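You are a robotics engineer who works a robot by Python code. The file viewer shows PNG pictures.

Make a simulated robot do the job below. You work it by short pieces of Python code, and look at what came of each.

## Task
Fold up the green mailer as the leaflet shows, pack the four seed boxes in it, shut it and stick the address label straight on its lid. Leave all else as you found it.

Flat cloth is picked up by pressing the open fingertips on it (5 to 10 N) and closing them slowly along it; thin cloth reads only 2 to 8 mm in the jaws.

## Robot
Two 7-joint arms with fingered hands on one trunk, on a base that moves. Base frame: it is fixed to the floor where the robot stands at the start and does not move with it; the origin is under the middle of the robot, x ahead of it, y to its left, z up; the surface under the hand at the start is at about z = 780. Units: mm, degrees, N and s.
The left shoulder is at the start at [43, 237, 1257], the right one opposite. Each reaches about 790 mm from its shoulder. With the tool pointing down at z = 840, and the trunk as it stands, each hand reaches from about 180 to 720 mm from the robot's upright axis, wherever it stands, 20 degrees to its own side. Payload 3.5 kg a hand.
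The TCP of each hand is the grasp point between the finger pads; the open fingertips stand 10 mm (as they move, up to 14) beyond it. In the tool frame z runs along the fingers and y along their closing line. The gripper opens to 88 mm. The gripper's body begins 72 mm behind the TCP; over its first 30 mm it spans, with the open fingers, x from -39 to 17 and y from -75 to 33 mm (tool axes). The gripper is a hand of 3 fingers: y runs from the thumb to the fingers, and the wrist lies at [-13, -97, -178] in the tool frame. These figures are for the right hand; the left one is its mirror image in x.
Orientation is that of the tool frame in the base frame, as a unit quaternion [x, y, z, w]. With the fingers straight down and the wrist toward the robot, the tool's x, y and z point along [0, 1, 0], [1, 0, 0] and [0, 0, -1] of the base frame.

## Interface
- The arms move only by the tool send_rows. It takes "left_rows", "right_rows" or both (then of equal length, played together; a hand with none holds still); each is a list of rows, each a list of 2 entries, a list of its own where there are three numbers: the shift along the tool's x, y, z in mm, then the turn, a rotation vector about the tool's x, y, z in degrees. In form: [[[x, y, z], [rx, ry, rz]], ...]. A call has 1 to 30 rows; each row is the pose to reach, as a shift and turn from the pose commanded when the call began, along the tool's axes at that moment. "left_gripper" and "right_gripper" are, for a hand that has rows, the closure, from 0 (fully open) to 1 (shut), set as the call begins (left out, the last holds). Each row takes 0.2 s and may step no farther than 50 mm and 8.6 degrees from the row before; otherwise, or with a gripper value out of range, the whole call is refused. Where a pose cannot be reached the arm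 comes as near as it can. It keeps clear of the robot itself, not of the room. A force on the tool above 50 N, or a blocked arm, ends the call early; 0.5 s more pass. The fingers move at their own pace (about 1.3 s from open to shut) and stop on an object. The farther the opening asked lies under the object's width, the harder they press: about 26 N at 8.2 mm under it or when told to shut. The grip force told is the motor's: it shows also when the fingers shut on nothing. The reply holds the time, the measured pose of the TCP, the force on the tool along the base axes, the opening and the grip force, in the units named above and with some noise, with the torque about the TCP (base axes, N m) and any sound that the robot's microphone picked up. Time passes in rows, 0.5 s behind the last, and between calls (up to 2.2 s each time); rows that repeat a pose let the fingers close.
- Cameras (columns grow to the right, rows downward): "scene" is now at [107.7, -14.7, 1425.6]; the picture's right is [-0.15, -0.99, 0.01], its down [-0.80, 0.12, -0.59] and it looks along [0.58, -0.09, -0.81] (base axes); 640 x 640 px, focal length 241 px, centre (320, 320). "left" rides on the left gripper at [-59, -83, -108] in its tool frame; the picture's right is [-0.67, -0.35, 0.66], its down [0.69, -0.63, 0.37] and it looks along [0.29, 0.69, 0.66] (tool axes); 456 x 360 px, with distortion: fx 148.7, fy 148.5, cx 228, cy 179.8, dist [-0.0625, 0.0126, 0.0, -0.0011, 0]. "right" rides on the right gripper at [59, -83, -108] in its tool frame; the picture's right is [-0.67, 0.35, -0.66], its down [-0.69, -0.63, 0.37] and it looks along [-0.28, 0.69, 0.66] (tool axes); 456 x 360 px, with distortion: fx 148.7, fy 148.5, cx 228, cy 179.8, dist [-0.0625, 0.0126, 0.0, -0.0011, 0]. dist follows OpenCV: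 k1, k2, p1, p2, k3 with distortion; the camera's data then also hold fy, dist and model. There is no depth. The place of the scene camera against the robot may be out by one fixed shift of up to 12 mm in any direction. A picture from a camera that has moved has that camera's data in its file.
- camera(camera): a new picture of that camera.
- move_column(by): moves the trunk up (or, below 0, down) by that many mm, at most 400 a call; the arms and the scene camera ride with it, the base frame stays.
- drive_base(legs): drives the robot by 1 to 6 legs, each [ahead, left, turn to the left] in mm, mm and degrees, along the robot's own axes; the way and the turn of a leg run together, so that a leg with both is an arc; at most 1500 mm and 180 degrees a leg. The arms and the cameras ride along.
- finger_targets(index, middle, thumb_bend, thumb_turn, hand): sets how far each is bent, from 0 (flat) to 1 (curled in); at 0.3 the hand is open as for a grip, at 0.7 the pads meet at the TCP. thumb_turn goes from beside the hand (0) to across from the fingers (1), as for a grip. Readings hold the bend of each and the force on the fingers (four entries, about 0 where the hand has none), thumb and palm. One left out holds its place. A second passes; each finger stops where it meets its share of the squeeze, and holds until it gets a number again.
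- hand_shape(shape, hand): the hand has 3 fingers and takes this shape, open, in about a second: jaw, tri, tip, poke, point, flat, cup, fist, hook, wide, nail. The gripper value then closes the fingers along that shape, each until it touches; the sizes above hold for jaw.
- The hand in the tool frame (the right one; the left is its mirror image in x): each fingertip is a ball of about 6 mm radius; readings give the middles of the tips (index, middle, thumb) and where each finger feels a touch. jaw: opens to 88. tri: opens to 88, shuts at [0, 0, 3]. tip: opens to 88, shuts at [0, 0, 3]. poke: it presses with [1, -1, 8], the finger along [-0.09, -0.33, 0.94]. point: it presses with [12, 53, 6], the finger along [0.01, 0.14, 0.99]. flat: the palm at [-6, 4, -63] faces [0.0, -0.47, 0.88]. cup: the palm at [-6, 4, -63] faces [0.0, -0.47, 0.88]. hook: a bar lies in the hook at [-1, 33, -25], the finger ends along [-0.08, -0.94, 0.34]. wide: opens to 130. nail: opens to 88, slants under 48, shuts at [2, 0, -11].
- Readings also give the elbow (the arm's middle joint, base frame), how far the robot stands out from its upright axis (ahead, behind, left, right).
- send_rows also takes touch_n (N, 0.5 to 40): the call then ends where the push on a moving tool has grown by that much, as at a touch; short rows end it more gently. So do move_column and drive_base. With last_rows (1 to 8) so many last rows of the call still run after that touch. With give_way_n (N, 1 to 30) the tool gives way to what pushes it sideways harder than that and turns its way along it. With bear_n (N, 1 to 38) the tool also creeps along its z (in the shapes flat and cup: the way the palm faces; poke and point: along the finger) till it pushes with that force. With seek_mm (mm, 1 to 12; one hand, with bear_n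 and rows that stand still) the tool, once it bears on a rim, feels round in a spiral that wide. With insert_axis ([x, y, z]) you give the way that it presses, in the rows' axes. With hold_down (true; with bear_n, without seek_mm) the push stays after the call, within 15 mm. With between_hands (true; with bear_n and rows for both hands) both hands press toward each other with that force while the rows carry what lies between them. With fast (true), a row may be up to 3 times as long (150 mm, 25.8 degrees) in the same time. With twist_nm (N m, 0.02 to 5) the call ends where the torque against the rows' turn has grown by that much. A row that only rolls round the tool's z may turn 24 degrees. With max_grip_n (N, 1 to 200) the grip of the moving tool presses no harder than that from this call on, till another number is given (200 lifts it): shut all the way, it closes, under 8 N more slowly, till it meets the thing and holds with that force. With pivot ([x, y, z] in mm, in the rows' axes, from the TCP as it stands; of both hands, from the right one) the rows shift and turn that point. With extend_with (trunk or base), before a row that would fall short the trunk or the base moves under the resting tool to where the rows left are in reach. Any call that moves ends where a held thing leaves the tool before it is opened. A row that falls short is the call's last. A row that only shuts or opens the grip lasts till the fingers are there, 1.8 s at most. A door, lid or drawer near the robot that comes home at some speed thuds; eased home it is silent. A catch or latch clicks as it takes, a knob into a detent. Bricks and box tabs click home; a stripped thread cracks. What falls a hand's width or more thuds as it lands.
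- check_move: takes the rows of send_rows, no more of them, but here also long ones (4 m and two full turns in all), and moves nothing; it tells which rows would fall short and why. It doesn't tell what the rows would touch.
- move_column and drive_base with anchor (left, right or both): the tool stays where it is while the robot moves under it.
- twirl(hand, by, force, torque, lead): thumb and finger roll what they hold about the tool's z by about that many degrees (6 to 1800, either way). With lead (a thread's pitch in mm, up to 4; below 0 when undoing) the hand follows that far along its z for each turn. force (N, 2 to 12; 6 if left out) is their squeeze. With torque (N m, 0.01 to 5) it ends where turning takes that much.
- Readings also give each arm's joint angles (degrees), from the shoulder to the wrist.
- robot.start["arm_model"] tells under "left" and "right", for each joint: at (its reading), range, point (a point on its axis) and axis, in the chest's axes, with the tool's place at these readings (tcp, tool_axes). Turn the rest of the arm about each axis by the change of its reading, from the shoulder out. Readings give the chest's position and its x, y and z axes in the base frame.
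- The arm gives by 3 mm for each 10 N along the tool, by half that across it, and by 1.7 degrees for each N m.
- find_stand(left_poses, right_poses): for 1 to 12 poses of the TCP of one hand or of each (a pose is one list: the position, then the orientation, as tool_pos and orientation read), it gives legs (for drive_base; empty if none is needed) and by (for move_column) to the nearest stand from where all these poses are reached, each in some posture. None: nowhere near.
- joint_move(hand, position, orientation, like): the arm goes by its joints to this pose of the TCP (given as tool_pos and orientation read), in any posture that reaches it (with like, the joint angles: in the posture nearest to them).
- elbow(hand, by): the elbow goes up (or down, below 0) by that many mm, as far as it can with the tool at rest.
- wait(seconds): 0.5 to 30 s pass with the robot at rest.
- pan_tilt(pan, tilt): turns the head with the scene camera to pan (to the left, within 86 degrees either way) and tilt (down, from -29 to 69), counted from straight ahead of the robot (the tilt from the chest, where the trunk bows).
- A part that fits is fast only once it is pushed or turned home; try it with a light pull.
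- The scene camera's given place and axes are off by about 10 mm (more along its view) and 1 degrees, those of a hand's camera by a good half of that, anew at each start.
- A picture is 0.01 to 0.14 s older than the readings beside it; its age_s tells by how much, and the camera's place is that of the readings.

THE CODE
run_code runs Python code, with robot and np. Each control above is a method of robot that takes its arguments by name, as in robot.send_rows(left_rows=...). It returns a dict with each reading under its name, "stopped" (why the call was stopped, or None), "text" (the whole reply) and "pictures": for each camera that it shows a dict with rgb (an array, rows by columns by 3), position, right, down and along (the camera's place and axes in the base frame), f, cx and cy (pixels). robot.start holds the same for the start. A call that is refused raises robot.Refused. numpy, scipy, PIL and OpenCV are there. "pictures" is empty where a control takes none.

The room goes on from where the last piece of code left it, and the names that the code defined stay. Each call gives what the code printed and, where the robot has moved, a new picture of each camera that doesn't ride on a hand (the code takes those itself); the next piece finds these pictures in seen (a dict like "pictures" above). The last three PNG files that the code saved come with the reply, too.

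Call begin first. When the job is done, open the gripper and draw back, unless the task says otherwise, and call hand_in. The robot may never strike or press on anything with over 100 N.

Request:
begin()

```text
The code runs in /workdir/runs/start0.
time_s: 0.0
left_tool_pos: [508.4, 53.8, 1077.5]
left_orientation: [0.707, 0.707, -0.001, 0.0]
left_wrist_force: [0.9, 0.1, -0.8]
left_wrist_torque: [0.01, 0.01, -0.02]
left_finger_gap: 87.6
left_grip_force: 0.1
left_shape: jaw
left_bend: [0.3, 0.3, 0.3, 0.97]
left_finger forces: [0.0, 0.0, 0.1, 0.0, 0.0, 0.0]
left_fingertips: [[-5.4, 48.3, 1.9], [9.3, 50.2, 3.5], [0.4, -50.3, 0.9]]
left_joint angles: [66.0, 32.2, -47.5, 105.0, 80.2, -122.6, 108.8]
left_elbow: [321.3, 323.0, 1160.1]
right_tool_pos: [340.4, -280.8, 979.7]
right_orientation: [0.707, 0.707, 0.0, -0.001]
right_wrist_force: [0.0, 0.6, -0.1]
right_wrist_torque: [-0.04, 0.04, -0.01]
right_finger_gap: 87.5
right_grip_force: 0.0
right_shape: jaw
right_bend: [0.3, 0.3, 0.3, 0.97]
right_finger forces: [0.0, 0.0, 0.0, 0.0, 0.0, 0.0]
right_fingertips: [[5.3, 49.5, 2.0], [-9.3, 50.1, 3.1], [0.2, -50.1, 0.9]]
right_joint angles: [-1.0, 26.5, 3.7, 143.4, 66.0, -123.9, 62.1]
right_elbow: [35.3, -373.4, 977.3]
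trunk travel left (down, up): [-322.0, 132.0]
robot x, y, heading: [-0.3, -1.9, -0.0]
stands out: [572.0, 230.0, 387.0, 445.0]
chest position: [-13.2, -2.1, 1246.4]
chest axes: [[0.9987, 0.0, -0.05], [0.0, 1.0, 0.0006], [0.05, -0.0006, 0.9987]]
head pan, tilt: [-8.6, 51.3]
at 0 s; pictures: scene
```

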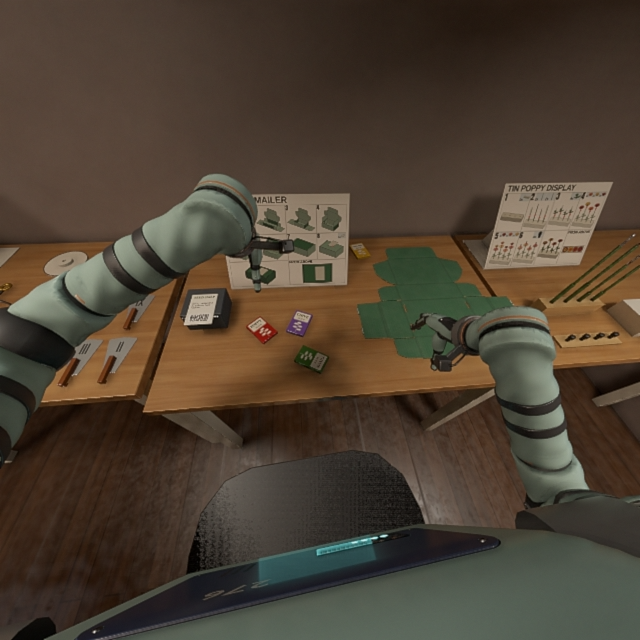

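```python
import os, json
from PIL import Image
print(os.getcwd())
print(robot.start.keys())
for k,v in robot.start.items():
    if k not in('pictures','text'): print(k, v)
pl = robot.camera(camera='left')
pr = robot.camera(camera='right')
print(pl.keys())
print({k:v for k,v in pl['pictures']['left'].items() if k!='rgb'})
def up(rgb,s=2):
    im=Image.fromarray(np.asarray(rgb,np.uint8)); return im.resize((int(im.width*s),int(im.height*s)),Image.LANCZOS)
up(pl['pictures']['left']['rgb'],2.5).save('l.png')
up(pr['pictures']['right']['rgb'],2.5).save('r.png')
sc=robot.start['pictures']['scene']
print({k:v for k,v in sc.items() if k!='rgb'})
up(sc['rgb'][170:420,160:530],4).save('s.png')
```

```text
/workdir/runs/start0
dict_keys(['stopped', 'text', 'time_s', 'left_tool_pos', 'left_orientation', 'left_wrist_force', 'left_wrist_torque', 'left_finger_gap', 'left_grip_force', 'left_shape', 'left_bend', 'left_finger forces', 'left_fingertips', 'left_joint angles', 'left_elbow', 'right_tool_pos', 'right_orientation', 'right_wrist_force', 'right_wrist_torque', 'right_finger_gap', 'right_grip_force', 'right_shape', 'right_bend', 'right_finger forces', 'right_fingertips', 'right_joint angles', 'right_elbow', 'trunk travel left (down, up)', 'robot x, y, heading', 'stands out', 'chest position', 'chest axes', 'head pan, tilt', 'pictures', 'arm_model'])
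stopped None
time_s 0.0
left_tool_pos [508.4, 53.8, 1077.5]
left_orientation [0.707, 0.707, -0.001, 0.0]
left_wrist_force [0.9, 0.1, -0.8]
left_wrist_torque [0.01, 0.01, -0.02]
left_finger_gap 87.6
left_grip_force 0.1
left_shape jaw
left_bend [0.3, 0.3, 0.3, 0.97]
left_finger forces [0.0, 0.0, 0.1, 0.0, 0.0, 0.0]
left_fingertips [[-5.4, 48.3, 1.9], [9.3, 50.2, 3.5], [0.4, -50.3, 0.9]]
left_joint angles [66.0, 32.2, -47.5, 105.0, 80.2, -122.6, 108.8]
left_elbow [321.3, 323.0, 1160.1]
right_tool_pos [340.4, -280.8, 979.7]
right_orientation [0.707, 0.707, 0.0, -0.001]
right_wrist_force [0.0, 0.6, -0.1]
right_wrist_torque [-0.04, 0.04, -0.01]
right_finger_gap 87.5
right_grip_force 0.0
right_shape jaw
right_bend [0.3, 0.3, 0.3, 0.97]
right_finger forces [0.0, 0.0, 0.0, 0.0, 0.0, 0.0]
right_fingertips [[5.3, 49.5, 2.0], [-9.3, 50.1, 3.1], [0.2, -50.1, 0.9]]
right_joint angles [-1.0, 26.5, 3.7, 143.4, 66.0, -123.9, 62.1]
right_elbow [35.3, -373.4, 977.3]
trunk travel left (down, up) [-322.0, 132.0]
robot x, y, heading [-0.3, -1.9, -0.0]
stands out [572.0, 230.0, 387.0, 445.0]
chest position [-13.2, -2.1, 1246.4]
chest axes [[0.9987, 0.0, -0.05], [0.0, 1.0, 0.0006], [0.05, -0.0006, 0.9987]]
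head pan, tilt [-8.6, 51.3]
arm_model {'left': {'at': [66.02, 32.15, -47.54, 104.95, 80.16, -122.61, 108.82], 'range': [[-66.0, 170.0], [-23.0, 147.0], [-147.0, 147.0], [2.0, 144.0], [-164.0, 164.0], [-164.0, 164.0], [-172.0, 172.0]], 'point': [[37.6, 173.8, 1.0], [55.8, 237.7, 12.3], [135.6, 270.4, -14.6], [334.7, 322.6, -68.4], [381.4, 243.6, -40.4], [421.2, 67.6, 32.0], [456.5, 67.6, -10.2]], 'axis': [[0.0005, -0.9555, -0.2949], [0.4048, -0.2695, 0.8738], [-0.8833, -0.3625, 0.2974], [-0.1389, -0.4034, -0.9044], [-0.2048, 0.9052, -0.3724], [-0.9496, 0.2792, -0.1424], [-0.6416, 0.0004, 0.7671]], 'slides': [False, False, False, False, False, False, False], 'tcp': [527.0, 54.9, -140.7], 'tool_axes': [[-0.0001, 1.0, -0.0006], [0.9987, 0.0001, 0.0508], [0.0508, -0.0006, -0.9987]]}, 'right': {'at': [-1.0, 26.48, 3.73, 143.39, 66.0, -123.87, 62.12], 'range': [[-66.0, 170.0], [-23.0, 147.0], [-147.0, 147.0], [2.0, 144.0], [-164.0, 164.0], [-164.0, 164.0], [-172.0, 172.0]], 'point': [[37.6, -172.3, 1.2], [37.2, -239.7, 1.3], [35.8, -280.0, -79.6], [61.4, -375.9, -267.8], [139.8, -355.7, -216.4], [257.9, -293.4, -75.1], [293.2, -293.5, -117.3]], 'axis': [[-0.0006, -0.9552, 0.2961], [-0.9999, 0.0052, 0.0147], [-0.0155, -0.4464, -0.8947], [-0.0631, -0.8926, 0.4464], [0.6075, 0.3205, 0.7268], [0.908, -0.4049, 0.1078], [0.6417, -0.0004, -0.767]], 'slides': [False, False, False, False, False, False, False], 'tcp': [363.7, -280.8, -247.7], 'tool_axes': [[0.0, 1.0, -0.0006], [0.9987, 0.0, 0.0509], [0.0509, -0.0006, -0.9987]]}}
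dict_keys(['stopped', 'text', 'taken', 'pictures'])
{'position': array([ 426.6,   -5.5, 1185. ]), 'right': array([-0.349 , -0.6703, -0.6549]), 'down': array([-0.6297,  0.6853, -0.366 ]), 'along': array([ 0.6941,  0.2846, -0.6613]), 'f': 148.7, 'cx': 228.0, 'cy': 179.8, 'fy': 148.5, 'dist': array([-0.0625,  0.0126,  0.    , -0.0011,  0.    ]), 'model': 'radial', 'age_s': 0.045}
{'position': array([ 107.7,  -14.7, 1425.6]), 'right': array([-0.1488, -0.9889,  0.0069]), 'down': array([-0.8017,  0.1165, -0.5863]), 'along': array([ 0.579 , -0.0927, -0.8101]), 'f': 241.2, 'cx': 320.0, 'cy': 320.0, 'age_s': 0.019}
at 0 s; pictures: l.png, r.png, s.png
```

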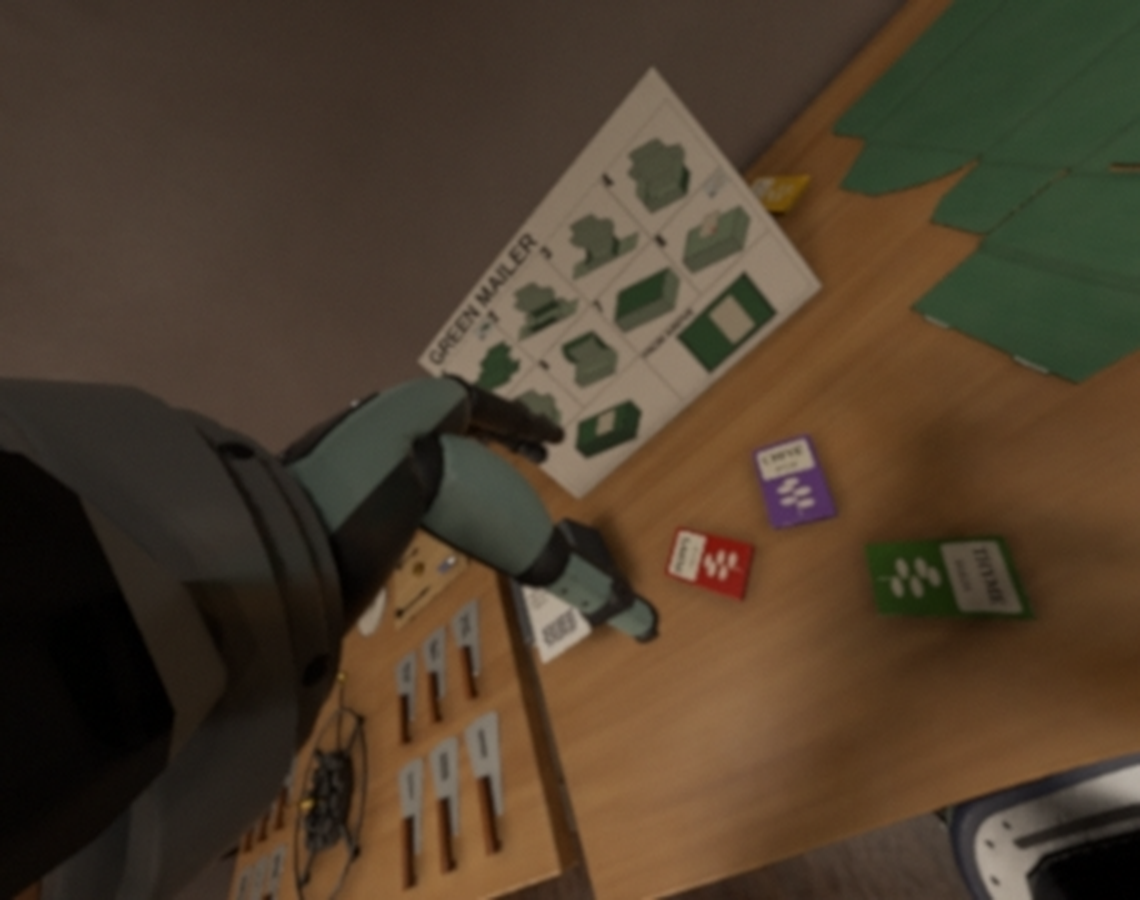

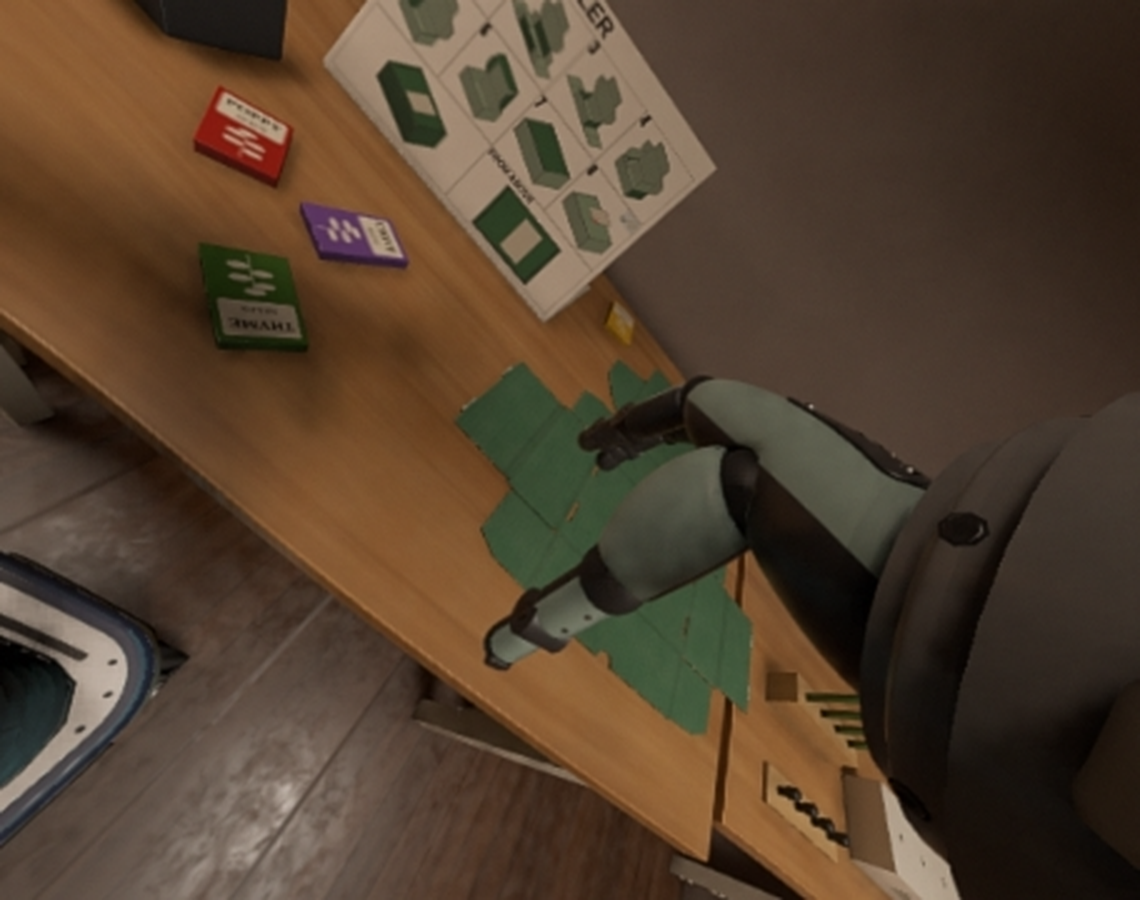

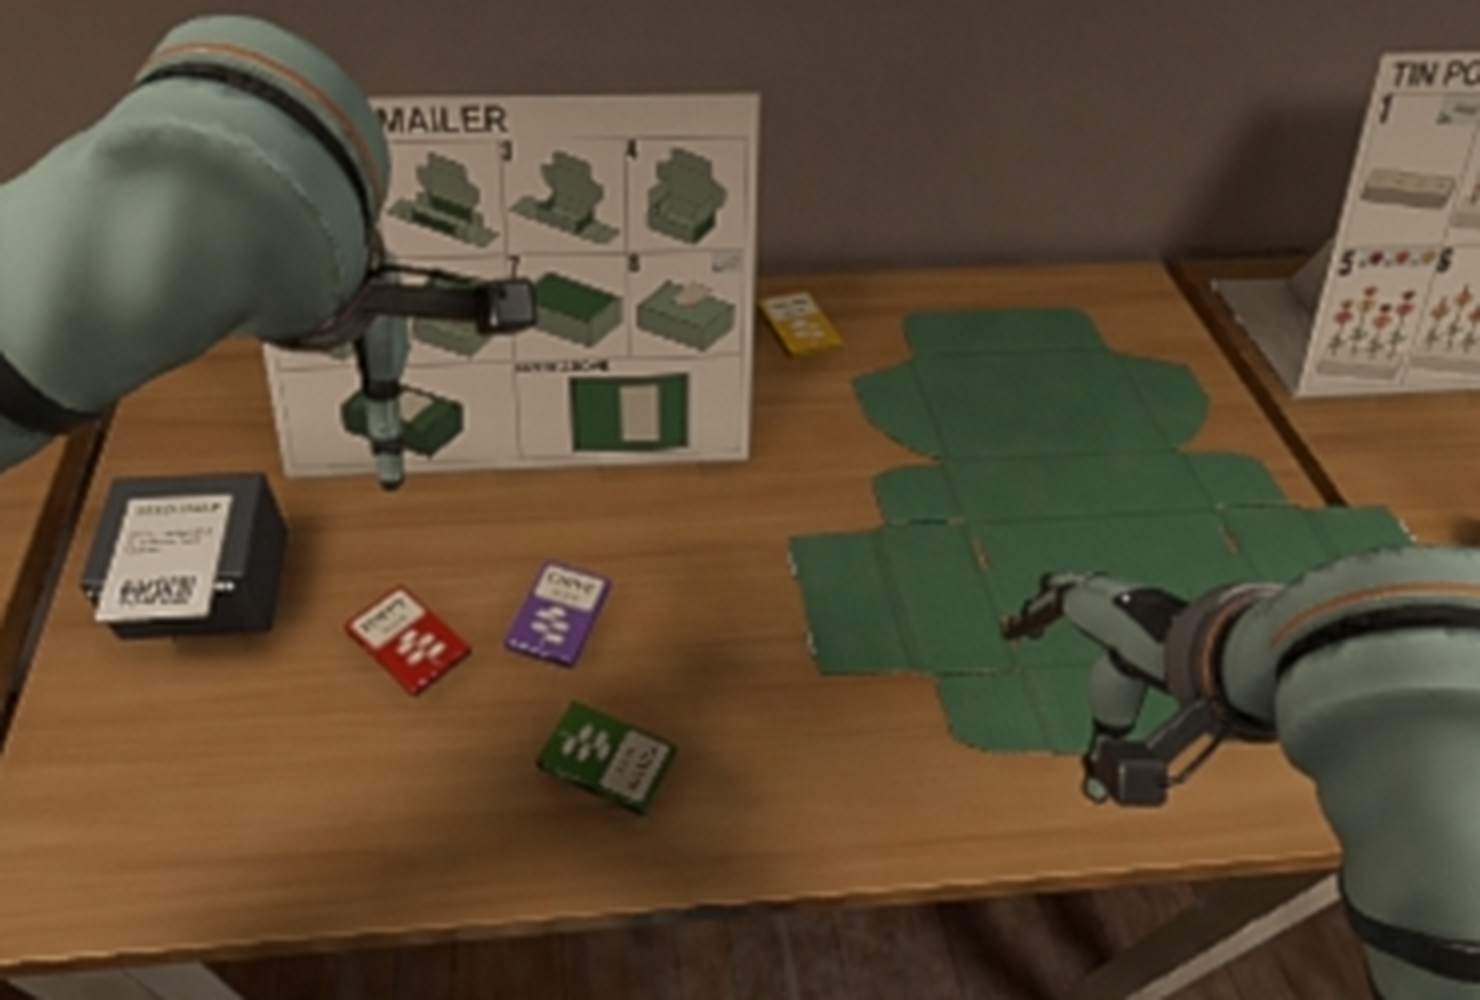

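```python
import cv2
from scipy.spatial.transform import Rotation as Rot, Slerp
from PIL import ImageDraw
A=lambda *x: np.array(x[0] if len(x)==1 else x,float)
def unit(v): v=np.asarray(v,float); return v/np.linalg.norm(v)
def ray(pic,u,v):
    if 'dist' in pic:
        K=np.array([[pic['f'],0,pic['cx']],[0,pic['fy'],pic['cy']],[0,0,1]])
        x,y=cv2.undistortPointsIter(np.array([[[u,v]]],float),K,np.array(pic['dist']),None,None,(3,100,1e-9))[0,0]
    else:
        x=(u-pic['cx'])/pic['f']; y=(v-pic['cy'])/pic['f']
    return unit(pic['along']+x*pic['right']+y*pic['down'])
def hit(pic,u,v,z=780.):
    d=ray(pic,u,v); p=pic['position']; return p+d*(z-p[2])/d[2]
def proj(pic,P):
    P=np.atleast_2d(np.asarray(P,float))-pic['position']
    zc=P@pic['along']; x=P@pic['right']/zc; y=P@pic['down']/zc
    if 'dist' in pic:
        k1,k2,p1,p2,k3=pic['dist']; r2=x*x+y*y; g=1+k1*r2+k2*r2**2+k3*r2**3
        x,y=x*g+2*p1*x*y+p2*(r2+2*x*x), y*g+p1*(r2+2*y*y)+2*p2*x*y
    out=np.stack([pic['cx']+pic['f']*x,pic['cy']+pic.get('fy',pic['f'])*y],1)
    out[zc<=1]=-1e4
    return out
def ortho(pic,x0,x1,y0,y1,z=780.,s=2.,grid=50):
    # picture: up = +x, right = -y
    H=int((x1-x0)*s); W=int((y1-y0)*s)
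    X=x1-(np.arange(H)+.5)/s; Y=y1-(np.arange(W)+.5)/s
    YY,XX=np.meshgrid(Y,X)
    uv=proj(pic,np.stack([XX.ravel(),YY.ravel(),np.full(XX.size,z)],1)).astype(np.float32)-0.5
    im=cv2.remap(np.asarray(pic['rgb'],np.uint8),uv[:,0].reshape(H,W),uv[:,1].reshape(H,W),cv2.INTER_CUBIC)
    im=Image.fromarray(im); d=ImageDraw.Draw(im)
    if grid:
        for x in np.arange(np.ceil(x0/grid)*grid,x1,grid):
            d.line([(0,(x1-x)*s),(12,(x1-x)*s)],fill=(255,255,0)); d.text((14,(x1-x)*s-5),str(int(x)),fill=(255,255,0))
            for y in np.arange(np.ceil(y0/grid)*grid,y1,grid):
                cx,cy=(y1-y)*s,(x1-x)*s
                d.line([(cx-3,cy),(cx+3,cy)],fill=(255,255,0)); d.line([(cx,cy-3),(cx,cy+3)],fill=(255,255,0))
        for y in np.arange(np.ceil(y0/grid)*grid,y1,grid):
            d.text(((y1-y)*s-10,2),str(int(y)),fill=(255,255,0))
    return im
ortho(sc,250,950,-750,450,s=1.3).save('o.png')
```

```text
at 0 s; pictures: o.png
```

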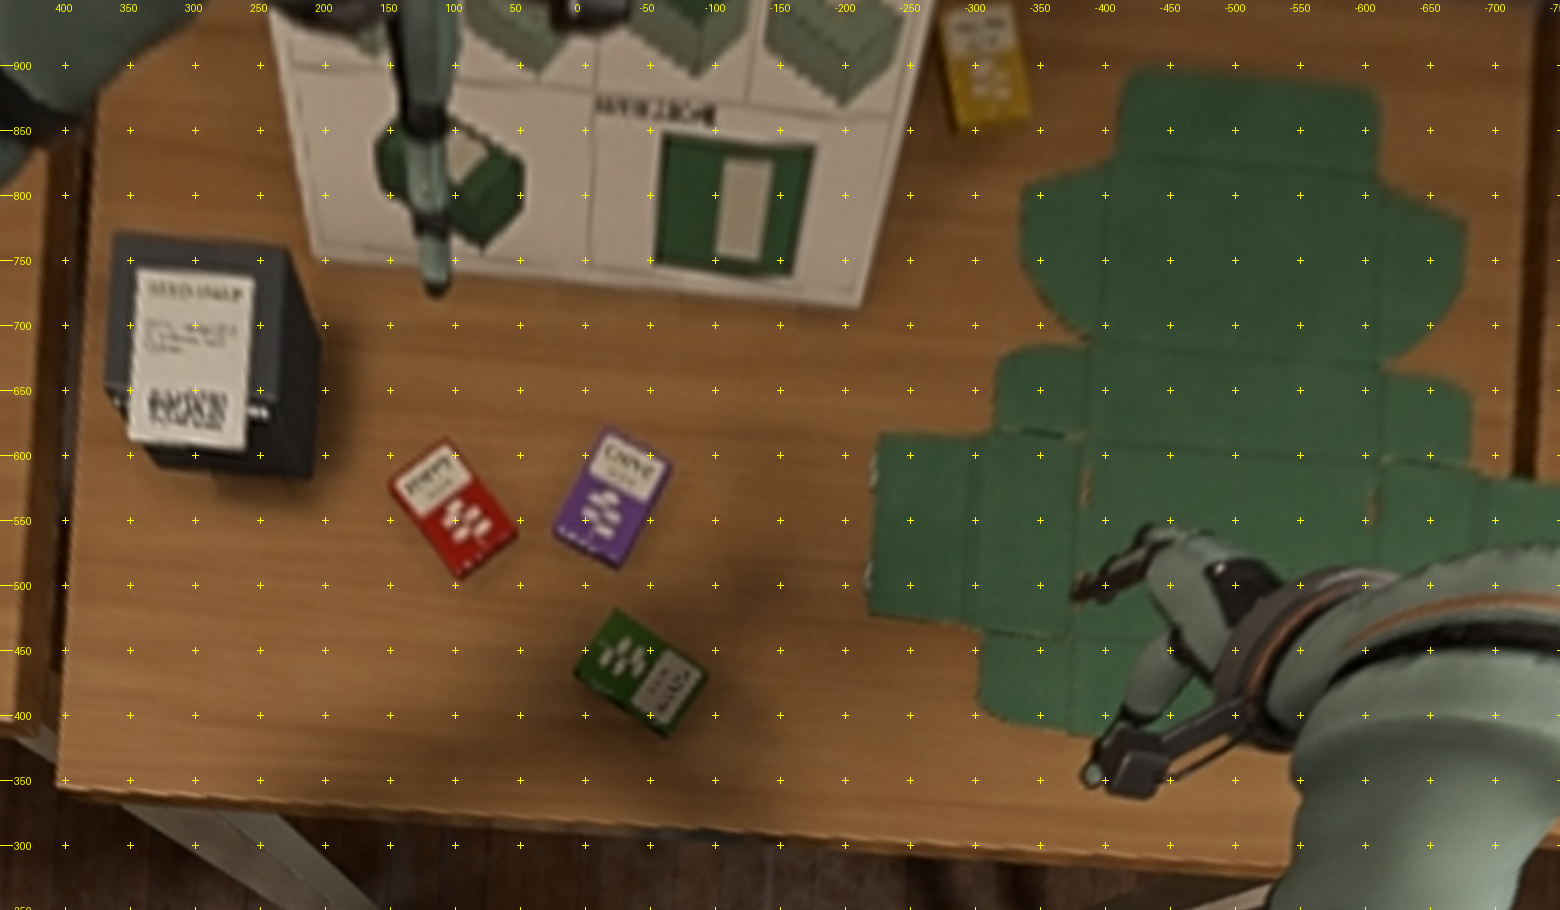

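```python
ST={k:v for k,v in robot.start.items() if k not in('pictures',)}
CMD={}
def upd(r):
    for k,v in r.items():
        if k!='pictures': ST[k]=v
    return r
def meas(h): return A(ST[h+'_tool_pos']), Rot.from_quat(ST[h+'_orientation']).as_matrix()
def sync(*hs):
    for h in (hs or('left','right')): CMD[h]=meas(h)
sync()
def rep(*hs):
    s='t=%.1f stopped=%s'%(ST['time_s'],ST.get('stopped'))
    for h in (hs or('left','right')):
        p,R=meas(h)
        s+='\n %s p=%s z=%s y=%s F=%s gap=%s grip=%s ff=%s J=%s'%(h,p.round(1),R[:,2].round(2),R[:,1].round(2),ST[h+'_wrist_force'],ST[h+'_finger_gap'],ST[h+'_grip_force'],ST.get(h+'_finger forces'),np.round(ST[h+'_joint angles']).astype(int).tolist())
    print(s)
KNOWN=('time_s','left_','right_','trunk travel','robot x','stands out','chest ','head pan')
def extra(r):
    for l in r['text'].split('\n'):
        if l.strip() and not l.startswith(KNOWN): print('   >>',l)
def interp(p0,R0,p1,R1,step=40,astep=7):
    rv=Rot.from_matrix(R0.T@R1).as_rotvec()
    n=max(1,int(np.ceil(max(np.linalg.norm(p1-p0)/step,np.degrees(np.linalg.norm(rv))/astep)-1e-6)))
    return [(p0+(p1-p0)*t,R0@Rot.from_rotvec(rv*t).as_matrix()) for t in np.arange(1,n+1)/n]
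def torows(h,poses):
    p0,R0=CMD[h]
    return [[(R0.T@(p-p0)).round(3).tolist(),np.degrees(Rot.from_matrix(R0.T@R).as_rotvec()).round(3).tolist()] for p,R in poses]
def dens(h,wps,step=40,astep=7):
    p,R=CMD[h]; out=[]
    for w in wps:
        p1=A(w[0]) if w[0] is not None else p; R1=w[1] if w[1] is not None else R
        out+=interp(p,R,p1,R1,step,astep); p,R=p1,R1
    return out
def play(P,grip=None,**kw):
    # P: dict hand -> list of poses
    n=max(len(v) for v in P.values())
    P={h:list(v)+[v[-1]]*(n-len(v)) for h,v in P.items()}
    for i in range(0,n,30):
        a={h+'_rows':torows(h,v[i:i+30]) for h,v in P.items()}
        if grip and i==0:
            for h,g in grip.items(): a[h+'_gripper']=g
        r=upd(robot.send_rows(**a,**kw)); extra(r)
        if r['stopped'] or 'bear_n' in kw or 'give_way_n' in kw:
            sync(*P.keys())
            if r['stopped']: return r
        else:
            for h,v in P.items():
                CMD[h]=v[min(i+29,n-1)]
                e=np.linalg.norm(meas(h)[0]-CMD[h][0])
                if e>4: print('   !! %s off by %.1f'%(h,e),(meas(h)[0]-CMD[h][0]).round(1))
    return r
def go(h,p=None,R=None,step=40,astep=7,g=None,**kw):
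    return play({h:dens(h,[(p,R)],step,astep)},grip=None if g is None else {h:g},**kw)
def path(h,wps,step=40,astep=7,g=None,**kw):
    return play({h:dens(h,wps,step,astep)},grip=None if g is None else {h:g},**kw)
def chk(h,wps):
    r=robot.check_move(**{h+'_rows':torows(h,[(A(p),R) for p,R in wps])}); print(r['text']); return r
def frame(z,y):
    z=unit(z); y=A(y); y=unit(y-z*(y@z)); return np.stack([np.cross(y,z),y,z],1)
def Rz(a): return Rot.from_euler('z',a,degrees=True).as_matrix()
def Rax(ax,a): return Rot.from_rotvec(unit(ax)*np.radians(a)).as_matrix()
DOWN=frame([0,0,-1],[1,0,0])
CAMP={'left':A(-59,-83,-108),'right':A(59,-83,-108)}
CAMR={'left':np.stack([[-.67,-.35,.66],[.69,-.63,.37],[.29,.69,.66]],1),'right':np.stack([[-.67,.35,-.66],[-.69,-.63,.37],[-.28,.69,.66]],1)}
for h,pp in(('left',pl),('right',pr)):
    p,R=meas(h); c=pp['pictures'][h]
    CAMP[h]=R.T@(c['position']-p); CAMR[h]=R.T@np.stack([c['right'],c['down'],c['along']],1)
    print(h,CAMP[h].round(1),CAMR[h].T.round(3))
def cam(h): return robot.camera(camera=h)['pictures'][h]
def shot(h,fn=None,s=2.5):
    c=cam(h); up(c['rgb'],s).save(fn or h+'.png'); return c
def tri(obs):
    M=np.zeros((3,3)); b=np.zeros(3)
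    for pic,u,v in obs:
        d=ray(pic,u,v); Q=np.eye(3)-np.outer(d,d); M+=Q; b+=Q@pic['position']
    P=np.linalg.solve(M,b)
    return P,[np.round(proj(pic,P)[0]-[u,v],1).tolist() for pic,u,v in obs]
L0=pl['pictures']['left']; R0_=pr['pictures']['right']
print('top right',tri([(sc,160+760/4,170+93/4),(L0,652/2.5,67/2.5),(R0_,716/2.5,168/2.5)]))
print('bot right',tri([(sc,160+749/4,170+459/4),(L0,821/2.5,287/2.5),(R0_,545/2.5,321/2.5)]))
print('bot left',tri([(sc,160+285/4,170+476/4),(L0,578/2.5,497/2.5),(R0_,324/2.5,63/2.5)]))
print('flap',tri([(sc,160+789/4,170+537/4),(L0,914/2.5,308/2.5),(R0_,524/2.5,362/2.5)]))
print('flap',tri([(sc,160+815/4,170+673/4),(L0,1078/2.5,382/2.5),(R0_,457/2.5,421/2.5)]))
```

```text
left [ -59.5  -82.  -107.3] [[-0.669 -0.348  0.656]
 [ 0.686 -0.629  0.366]
 [ 0.286  0.695  0.66 ]]
right [  58.2  -84.4 -107.1] [[-0.67   0.348 -0.656]
 [-0.685 -0.631  0.365]
 [-0.287  0.694  0.661]]
top right (array([ 882.92612009, -230.09312771, 1036.06808334]), [[-0.8, -1.9], [2.3, -0.7], [-0.9, 0.0]])
bot right (array([ 740.83480464, -221.52525701,  766.40035604]), [[0.5, -2.8], [1.4, 1.6], [-1.2, 0.3]])
bot left (array([783.23412909, 213.62270084, 755.89010202]), [[1.3, -1.3], [-0.8, 1.6], [0.0, 1.1]])
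flap (array([ 642.71413197, -239.46573396,  762.7517307 ]), [[1.1, -2.7], [0.7, 1.8], [-1.7, 0.4]])
flap (array([ 504.87324803, -231.72752441,  753.74728201]), [[2.1, -3.0], [-1.3, 3.9], [-1.7, 0.5]])
at 0 s; pictures: none, as the robot has not moved
```

```python
go('left',[400,330,1030],Rz(10)@DOWN)
Rl=Rz(15)@Rax([0,1,0],-10)@DOWN
chk('right',[([500,-200,980],Rl),([690,-90,925],Rl)])
rep()
```

```text
>> left joints allow a turn about the tool's z of: [140.0, -50.0]
every row is in reach
right fingertips at the last pose, as now bent (base frame): [[734.0, -73.0, 933.0], [739.0, -87.0, 932.0], [641.0, -103.0, 916.0]]
t=2.1 stopped=None
 left p=[ 398.8  330.5 1030.7] z=[ 0.01 -0.   -1.  ] y=[0.99 0.16 0.01] F=[1.2, -0.2, 0.5] gap=87.6 grip=0.1 ff=[0.0, 0.0, 0.0, 0.1, 0.1, 0.1] J=[17, 79, -17, 133, 75, -91, 90]
 right p=[ 338.3 -280.7  979.5] z=[-0.  0. -1.] y=[ 1.  0. -0.] F=[0.0, 0.4, 0.7] gap=87.6 grip=0.1 ff=[0.0, 0.1, 0.1, 0.1, 0.1, 0.0] J=[-1, 26, 4, 143, 66, -124, 62]
at 2 s; pictures: scene
```

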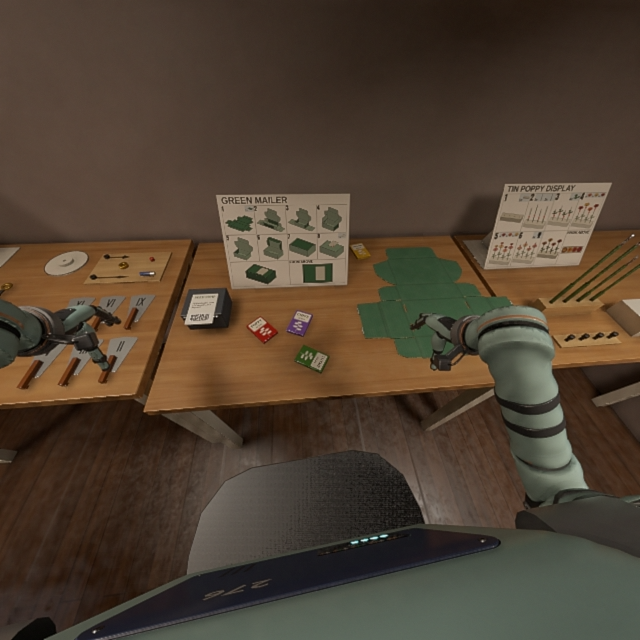

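```python
path('right',[([500,-200,980],Rl),([690,-90,925],Rl)])
rep('right')
c1=shot('right')
LBR=A(735,-219,775); LBL=A(765,210,775); LTR=A(873,-228,1045)
def planeview(pic,O,U,V,W,H):
    uu,vv=np.meshgrid((np.arange(W)+.5)/W,(np.arange(H)+.5)/H)
    P=O+uu.reshape(-1,1)*U+vv.reshape(-1,1)*V
    uv=proj(pic,P).astype(np.float32)-0.5
    return Image.fromarray(cv2.remap(np.asarray(pic['rgb'],np.uint8),uv[:,0].reshape(H,W),uv[:,1].reshape(H,W),cv2.INTER_CUBIC))
def leaf(pic):
    U=LBR-LBL; V=LBR-LTR; O=LBL-V
    return planeview(pic,O-.05*U-.05*V,U*1.1,V*1.1,1500,1060)
leaf(c1).save('leaf.png')
```

```text
>> right joints allow a turn about the tool's z of: [50.0, -30.0]
t=5.5 stopped=None
 right p=[688.2 -91.4 927.2] z=[ 0.17  0.04 -0.98] y=[0.95 0.25 0.17] F=[-0.1, 0.5, 0.8] gap=87.8 grip=0.0 ff=[0.0, 0.0, 0.0, 0.0, 0.0, 0.0] J=[57, 10, -20, 47, 36, -55, 25]
at 6 s; pictures: scene, right.png, leaf.png
```

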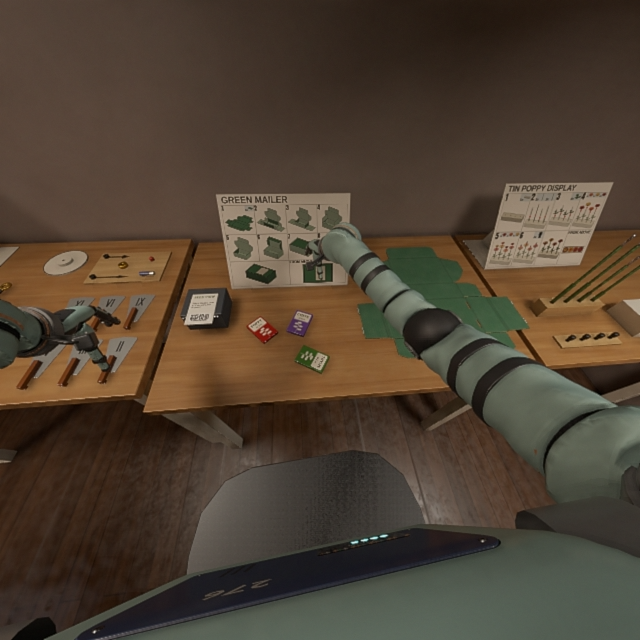

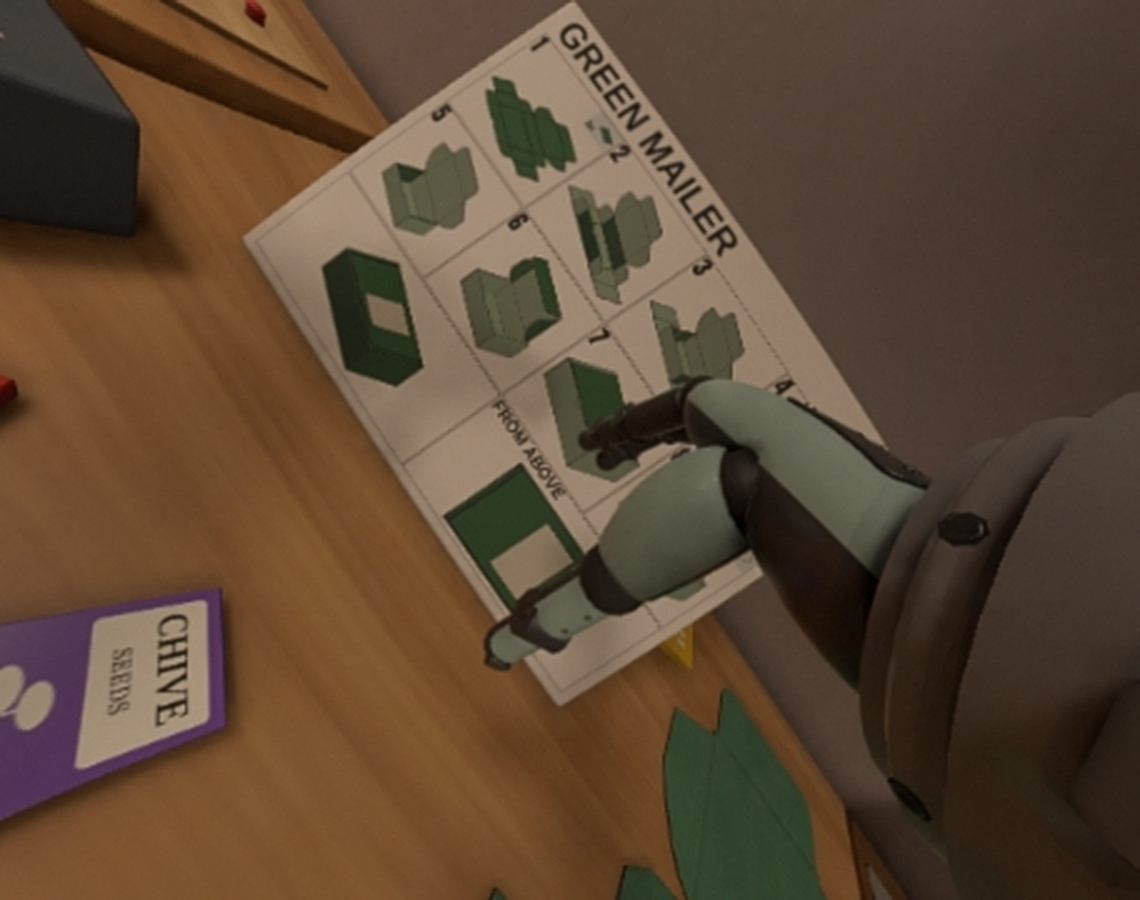

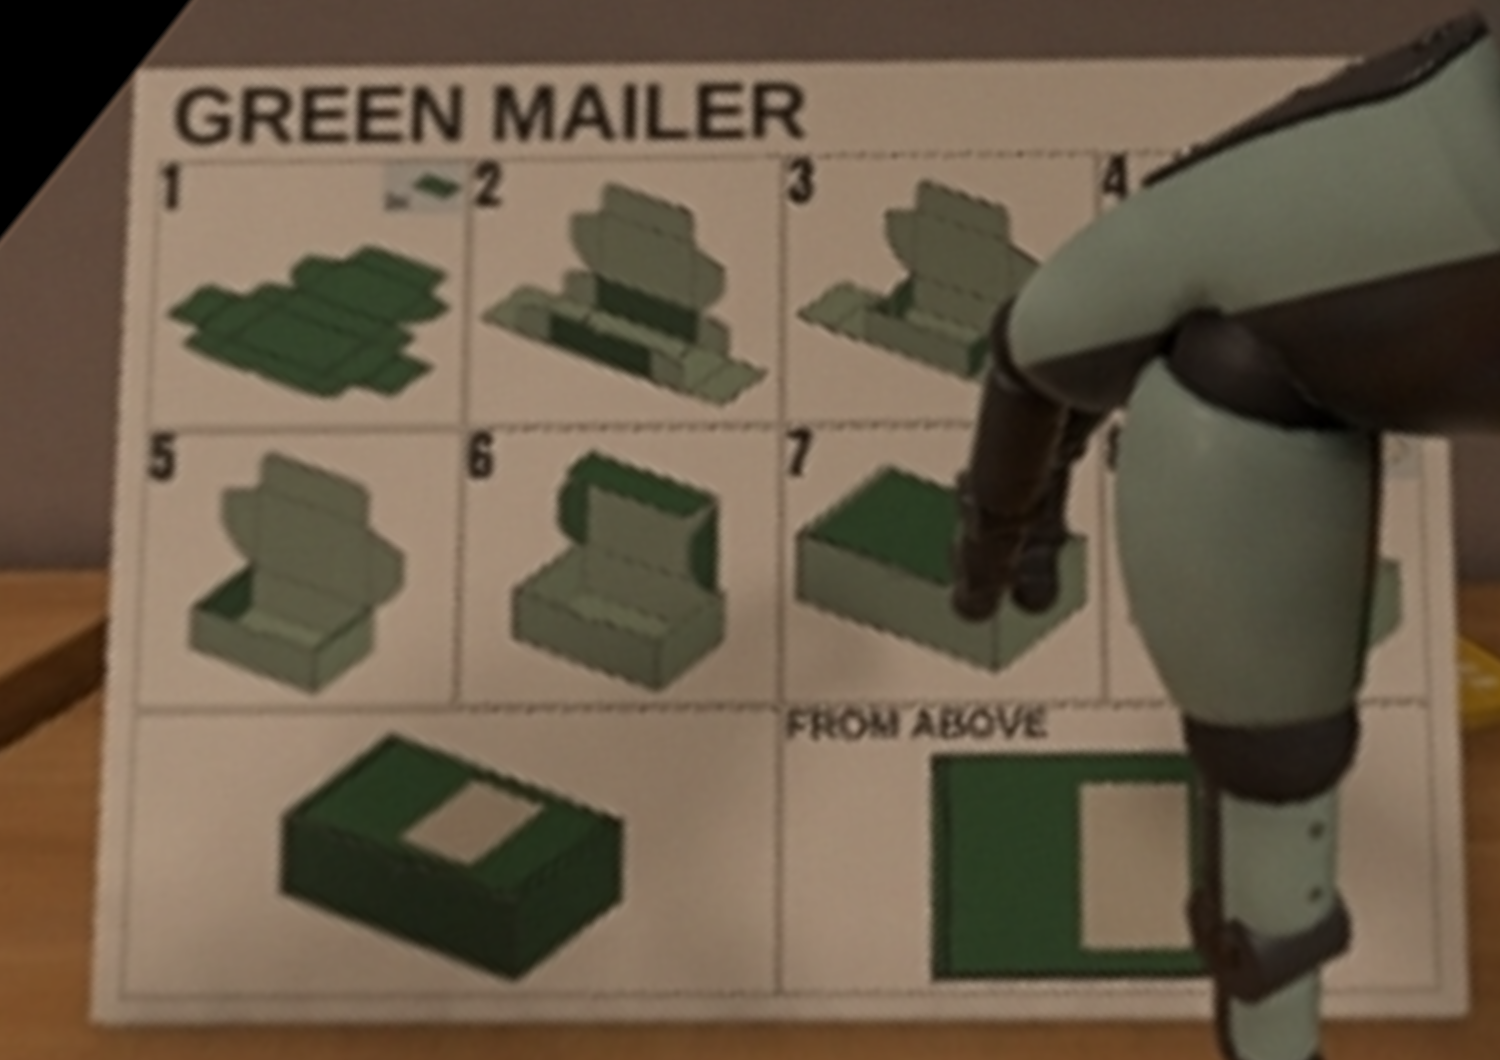

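```python
go('right',[695,-290,935])
c2=cam('right')
leaf(c2).save('leaf.png')
rep('right')
```

```text
>> right joints allow a turn about the tool's z of: [80.0, -20.0]
t=7.3 stopped=None
 right p=[ 692.8 -291.5  937. ] z=[ 0.17  0.04 -0.98] y=[0.95 0.25 0.17] F=[0.2, -0.1, 0.4] gap=87.8 grip=0.1 ff=[0.0, 0.1, 0.0, 0.1, 0.0, 0.1] J=[52, 29, -13, 46, 61, -55, -1]
at 7 s; pictures: scene, leaf.png
```

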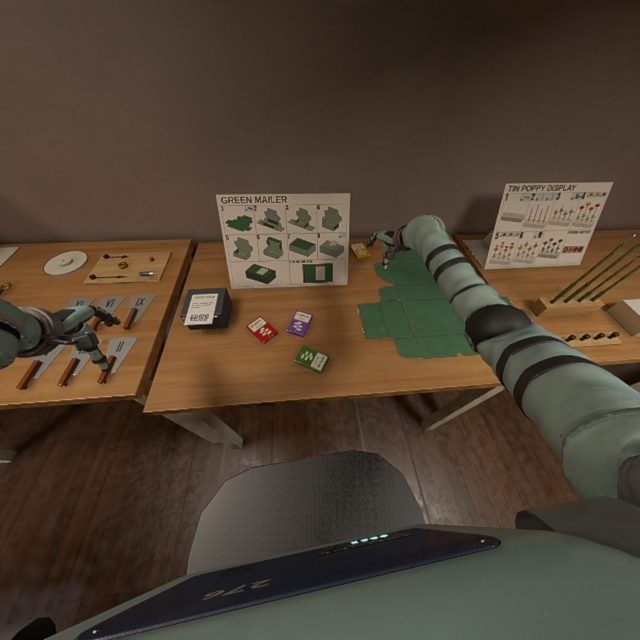

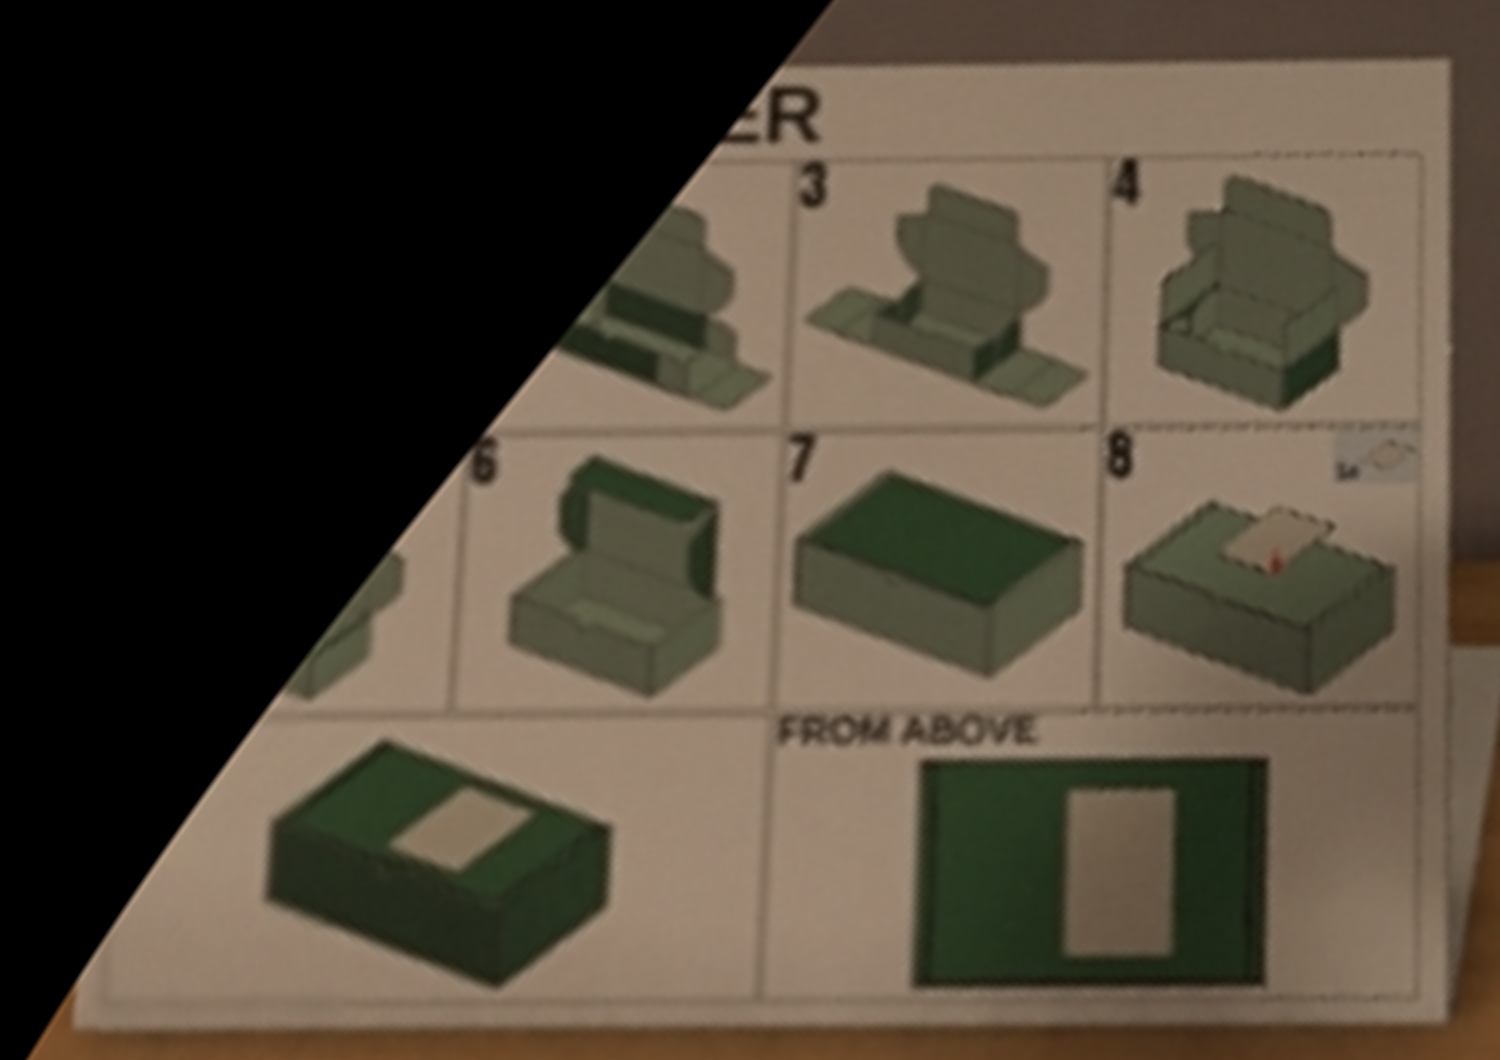

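```python
path('right',[([560,-290,1000],DOWN),([400,-300,1000],DOWN)])
go('left',[400,280,1000],DOWN)
cr=shot('right'); cl=shot('left')
for z in (150,250,350):
    print(z,hit(R0_,160/2.5,650/2.5,z).round(),hit(R0_,130/2.5,615/2.5,z).round(),hit(R0_,10/2.5,555/2.5,z).round(),hit(L0,950/2.5,830/2.5,z).round(),hit(sc,320,453,z).round(),hit(sc,190,560,z).round(),hit(sc,423,520,z).round())
print(hit(sc,425,428,0),hit(sc,240,445,0))
print(ST['stands out'])
```

```text
>> right joints allow a turn about the tool's z of: [40.0, -300.0]
   !! right off by 4.1 [-3.3 -1.6  1.9]
   >> left joints allow a turn about the tool's z of: [300.0, -50.0]
150 [ 208. -160.  150.] [227. -89. 150.] [222.  80. 150.] [199. 168. 150.] [262. -47. 150.] [-19. 493. 150.] [ -40. -427.  150.]
250 [ 213. -166.  250.] [ 230. -103.  250.] [226.  48. 250.] [221. 151. 250.] [250. -44. 250.] [ -9. 453. 250.] [ -28. -395.  250.]
350 [ 218. -173.  350.] [ 233. -117.  350.] [230.  15. 350.] [243. 134. 350.] [238. -42. 350.] [  1. 413. 350.] [ -16. -363.  350.]
[ 3.14623952e+02 -6.42490335e+02 -2.27373675e-13] [379.57816114 362.91361092   0.        ]
[462.0, 230.0, 587.0, 531.0]
at 11 s; pictures: scene, right.png, left.png
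```

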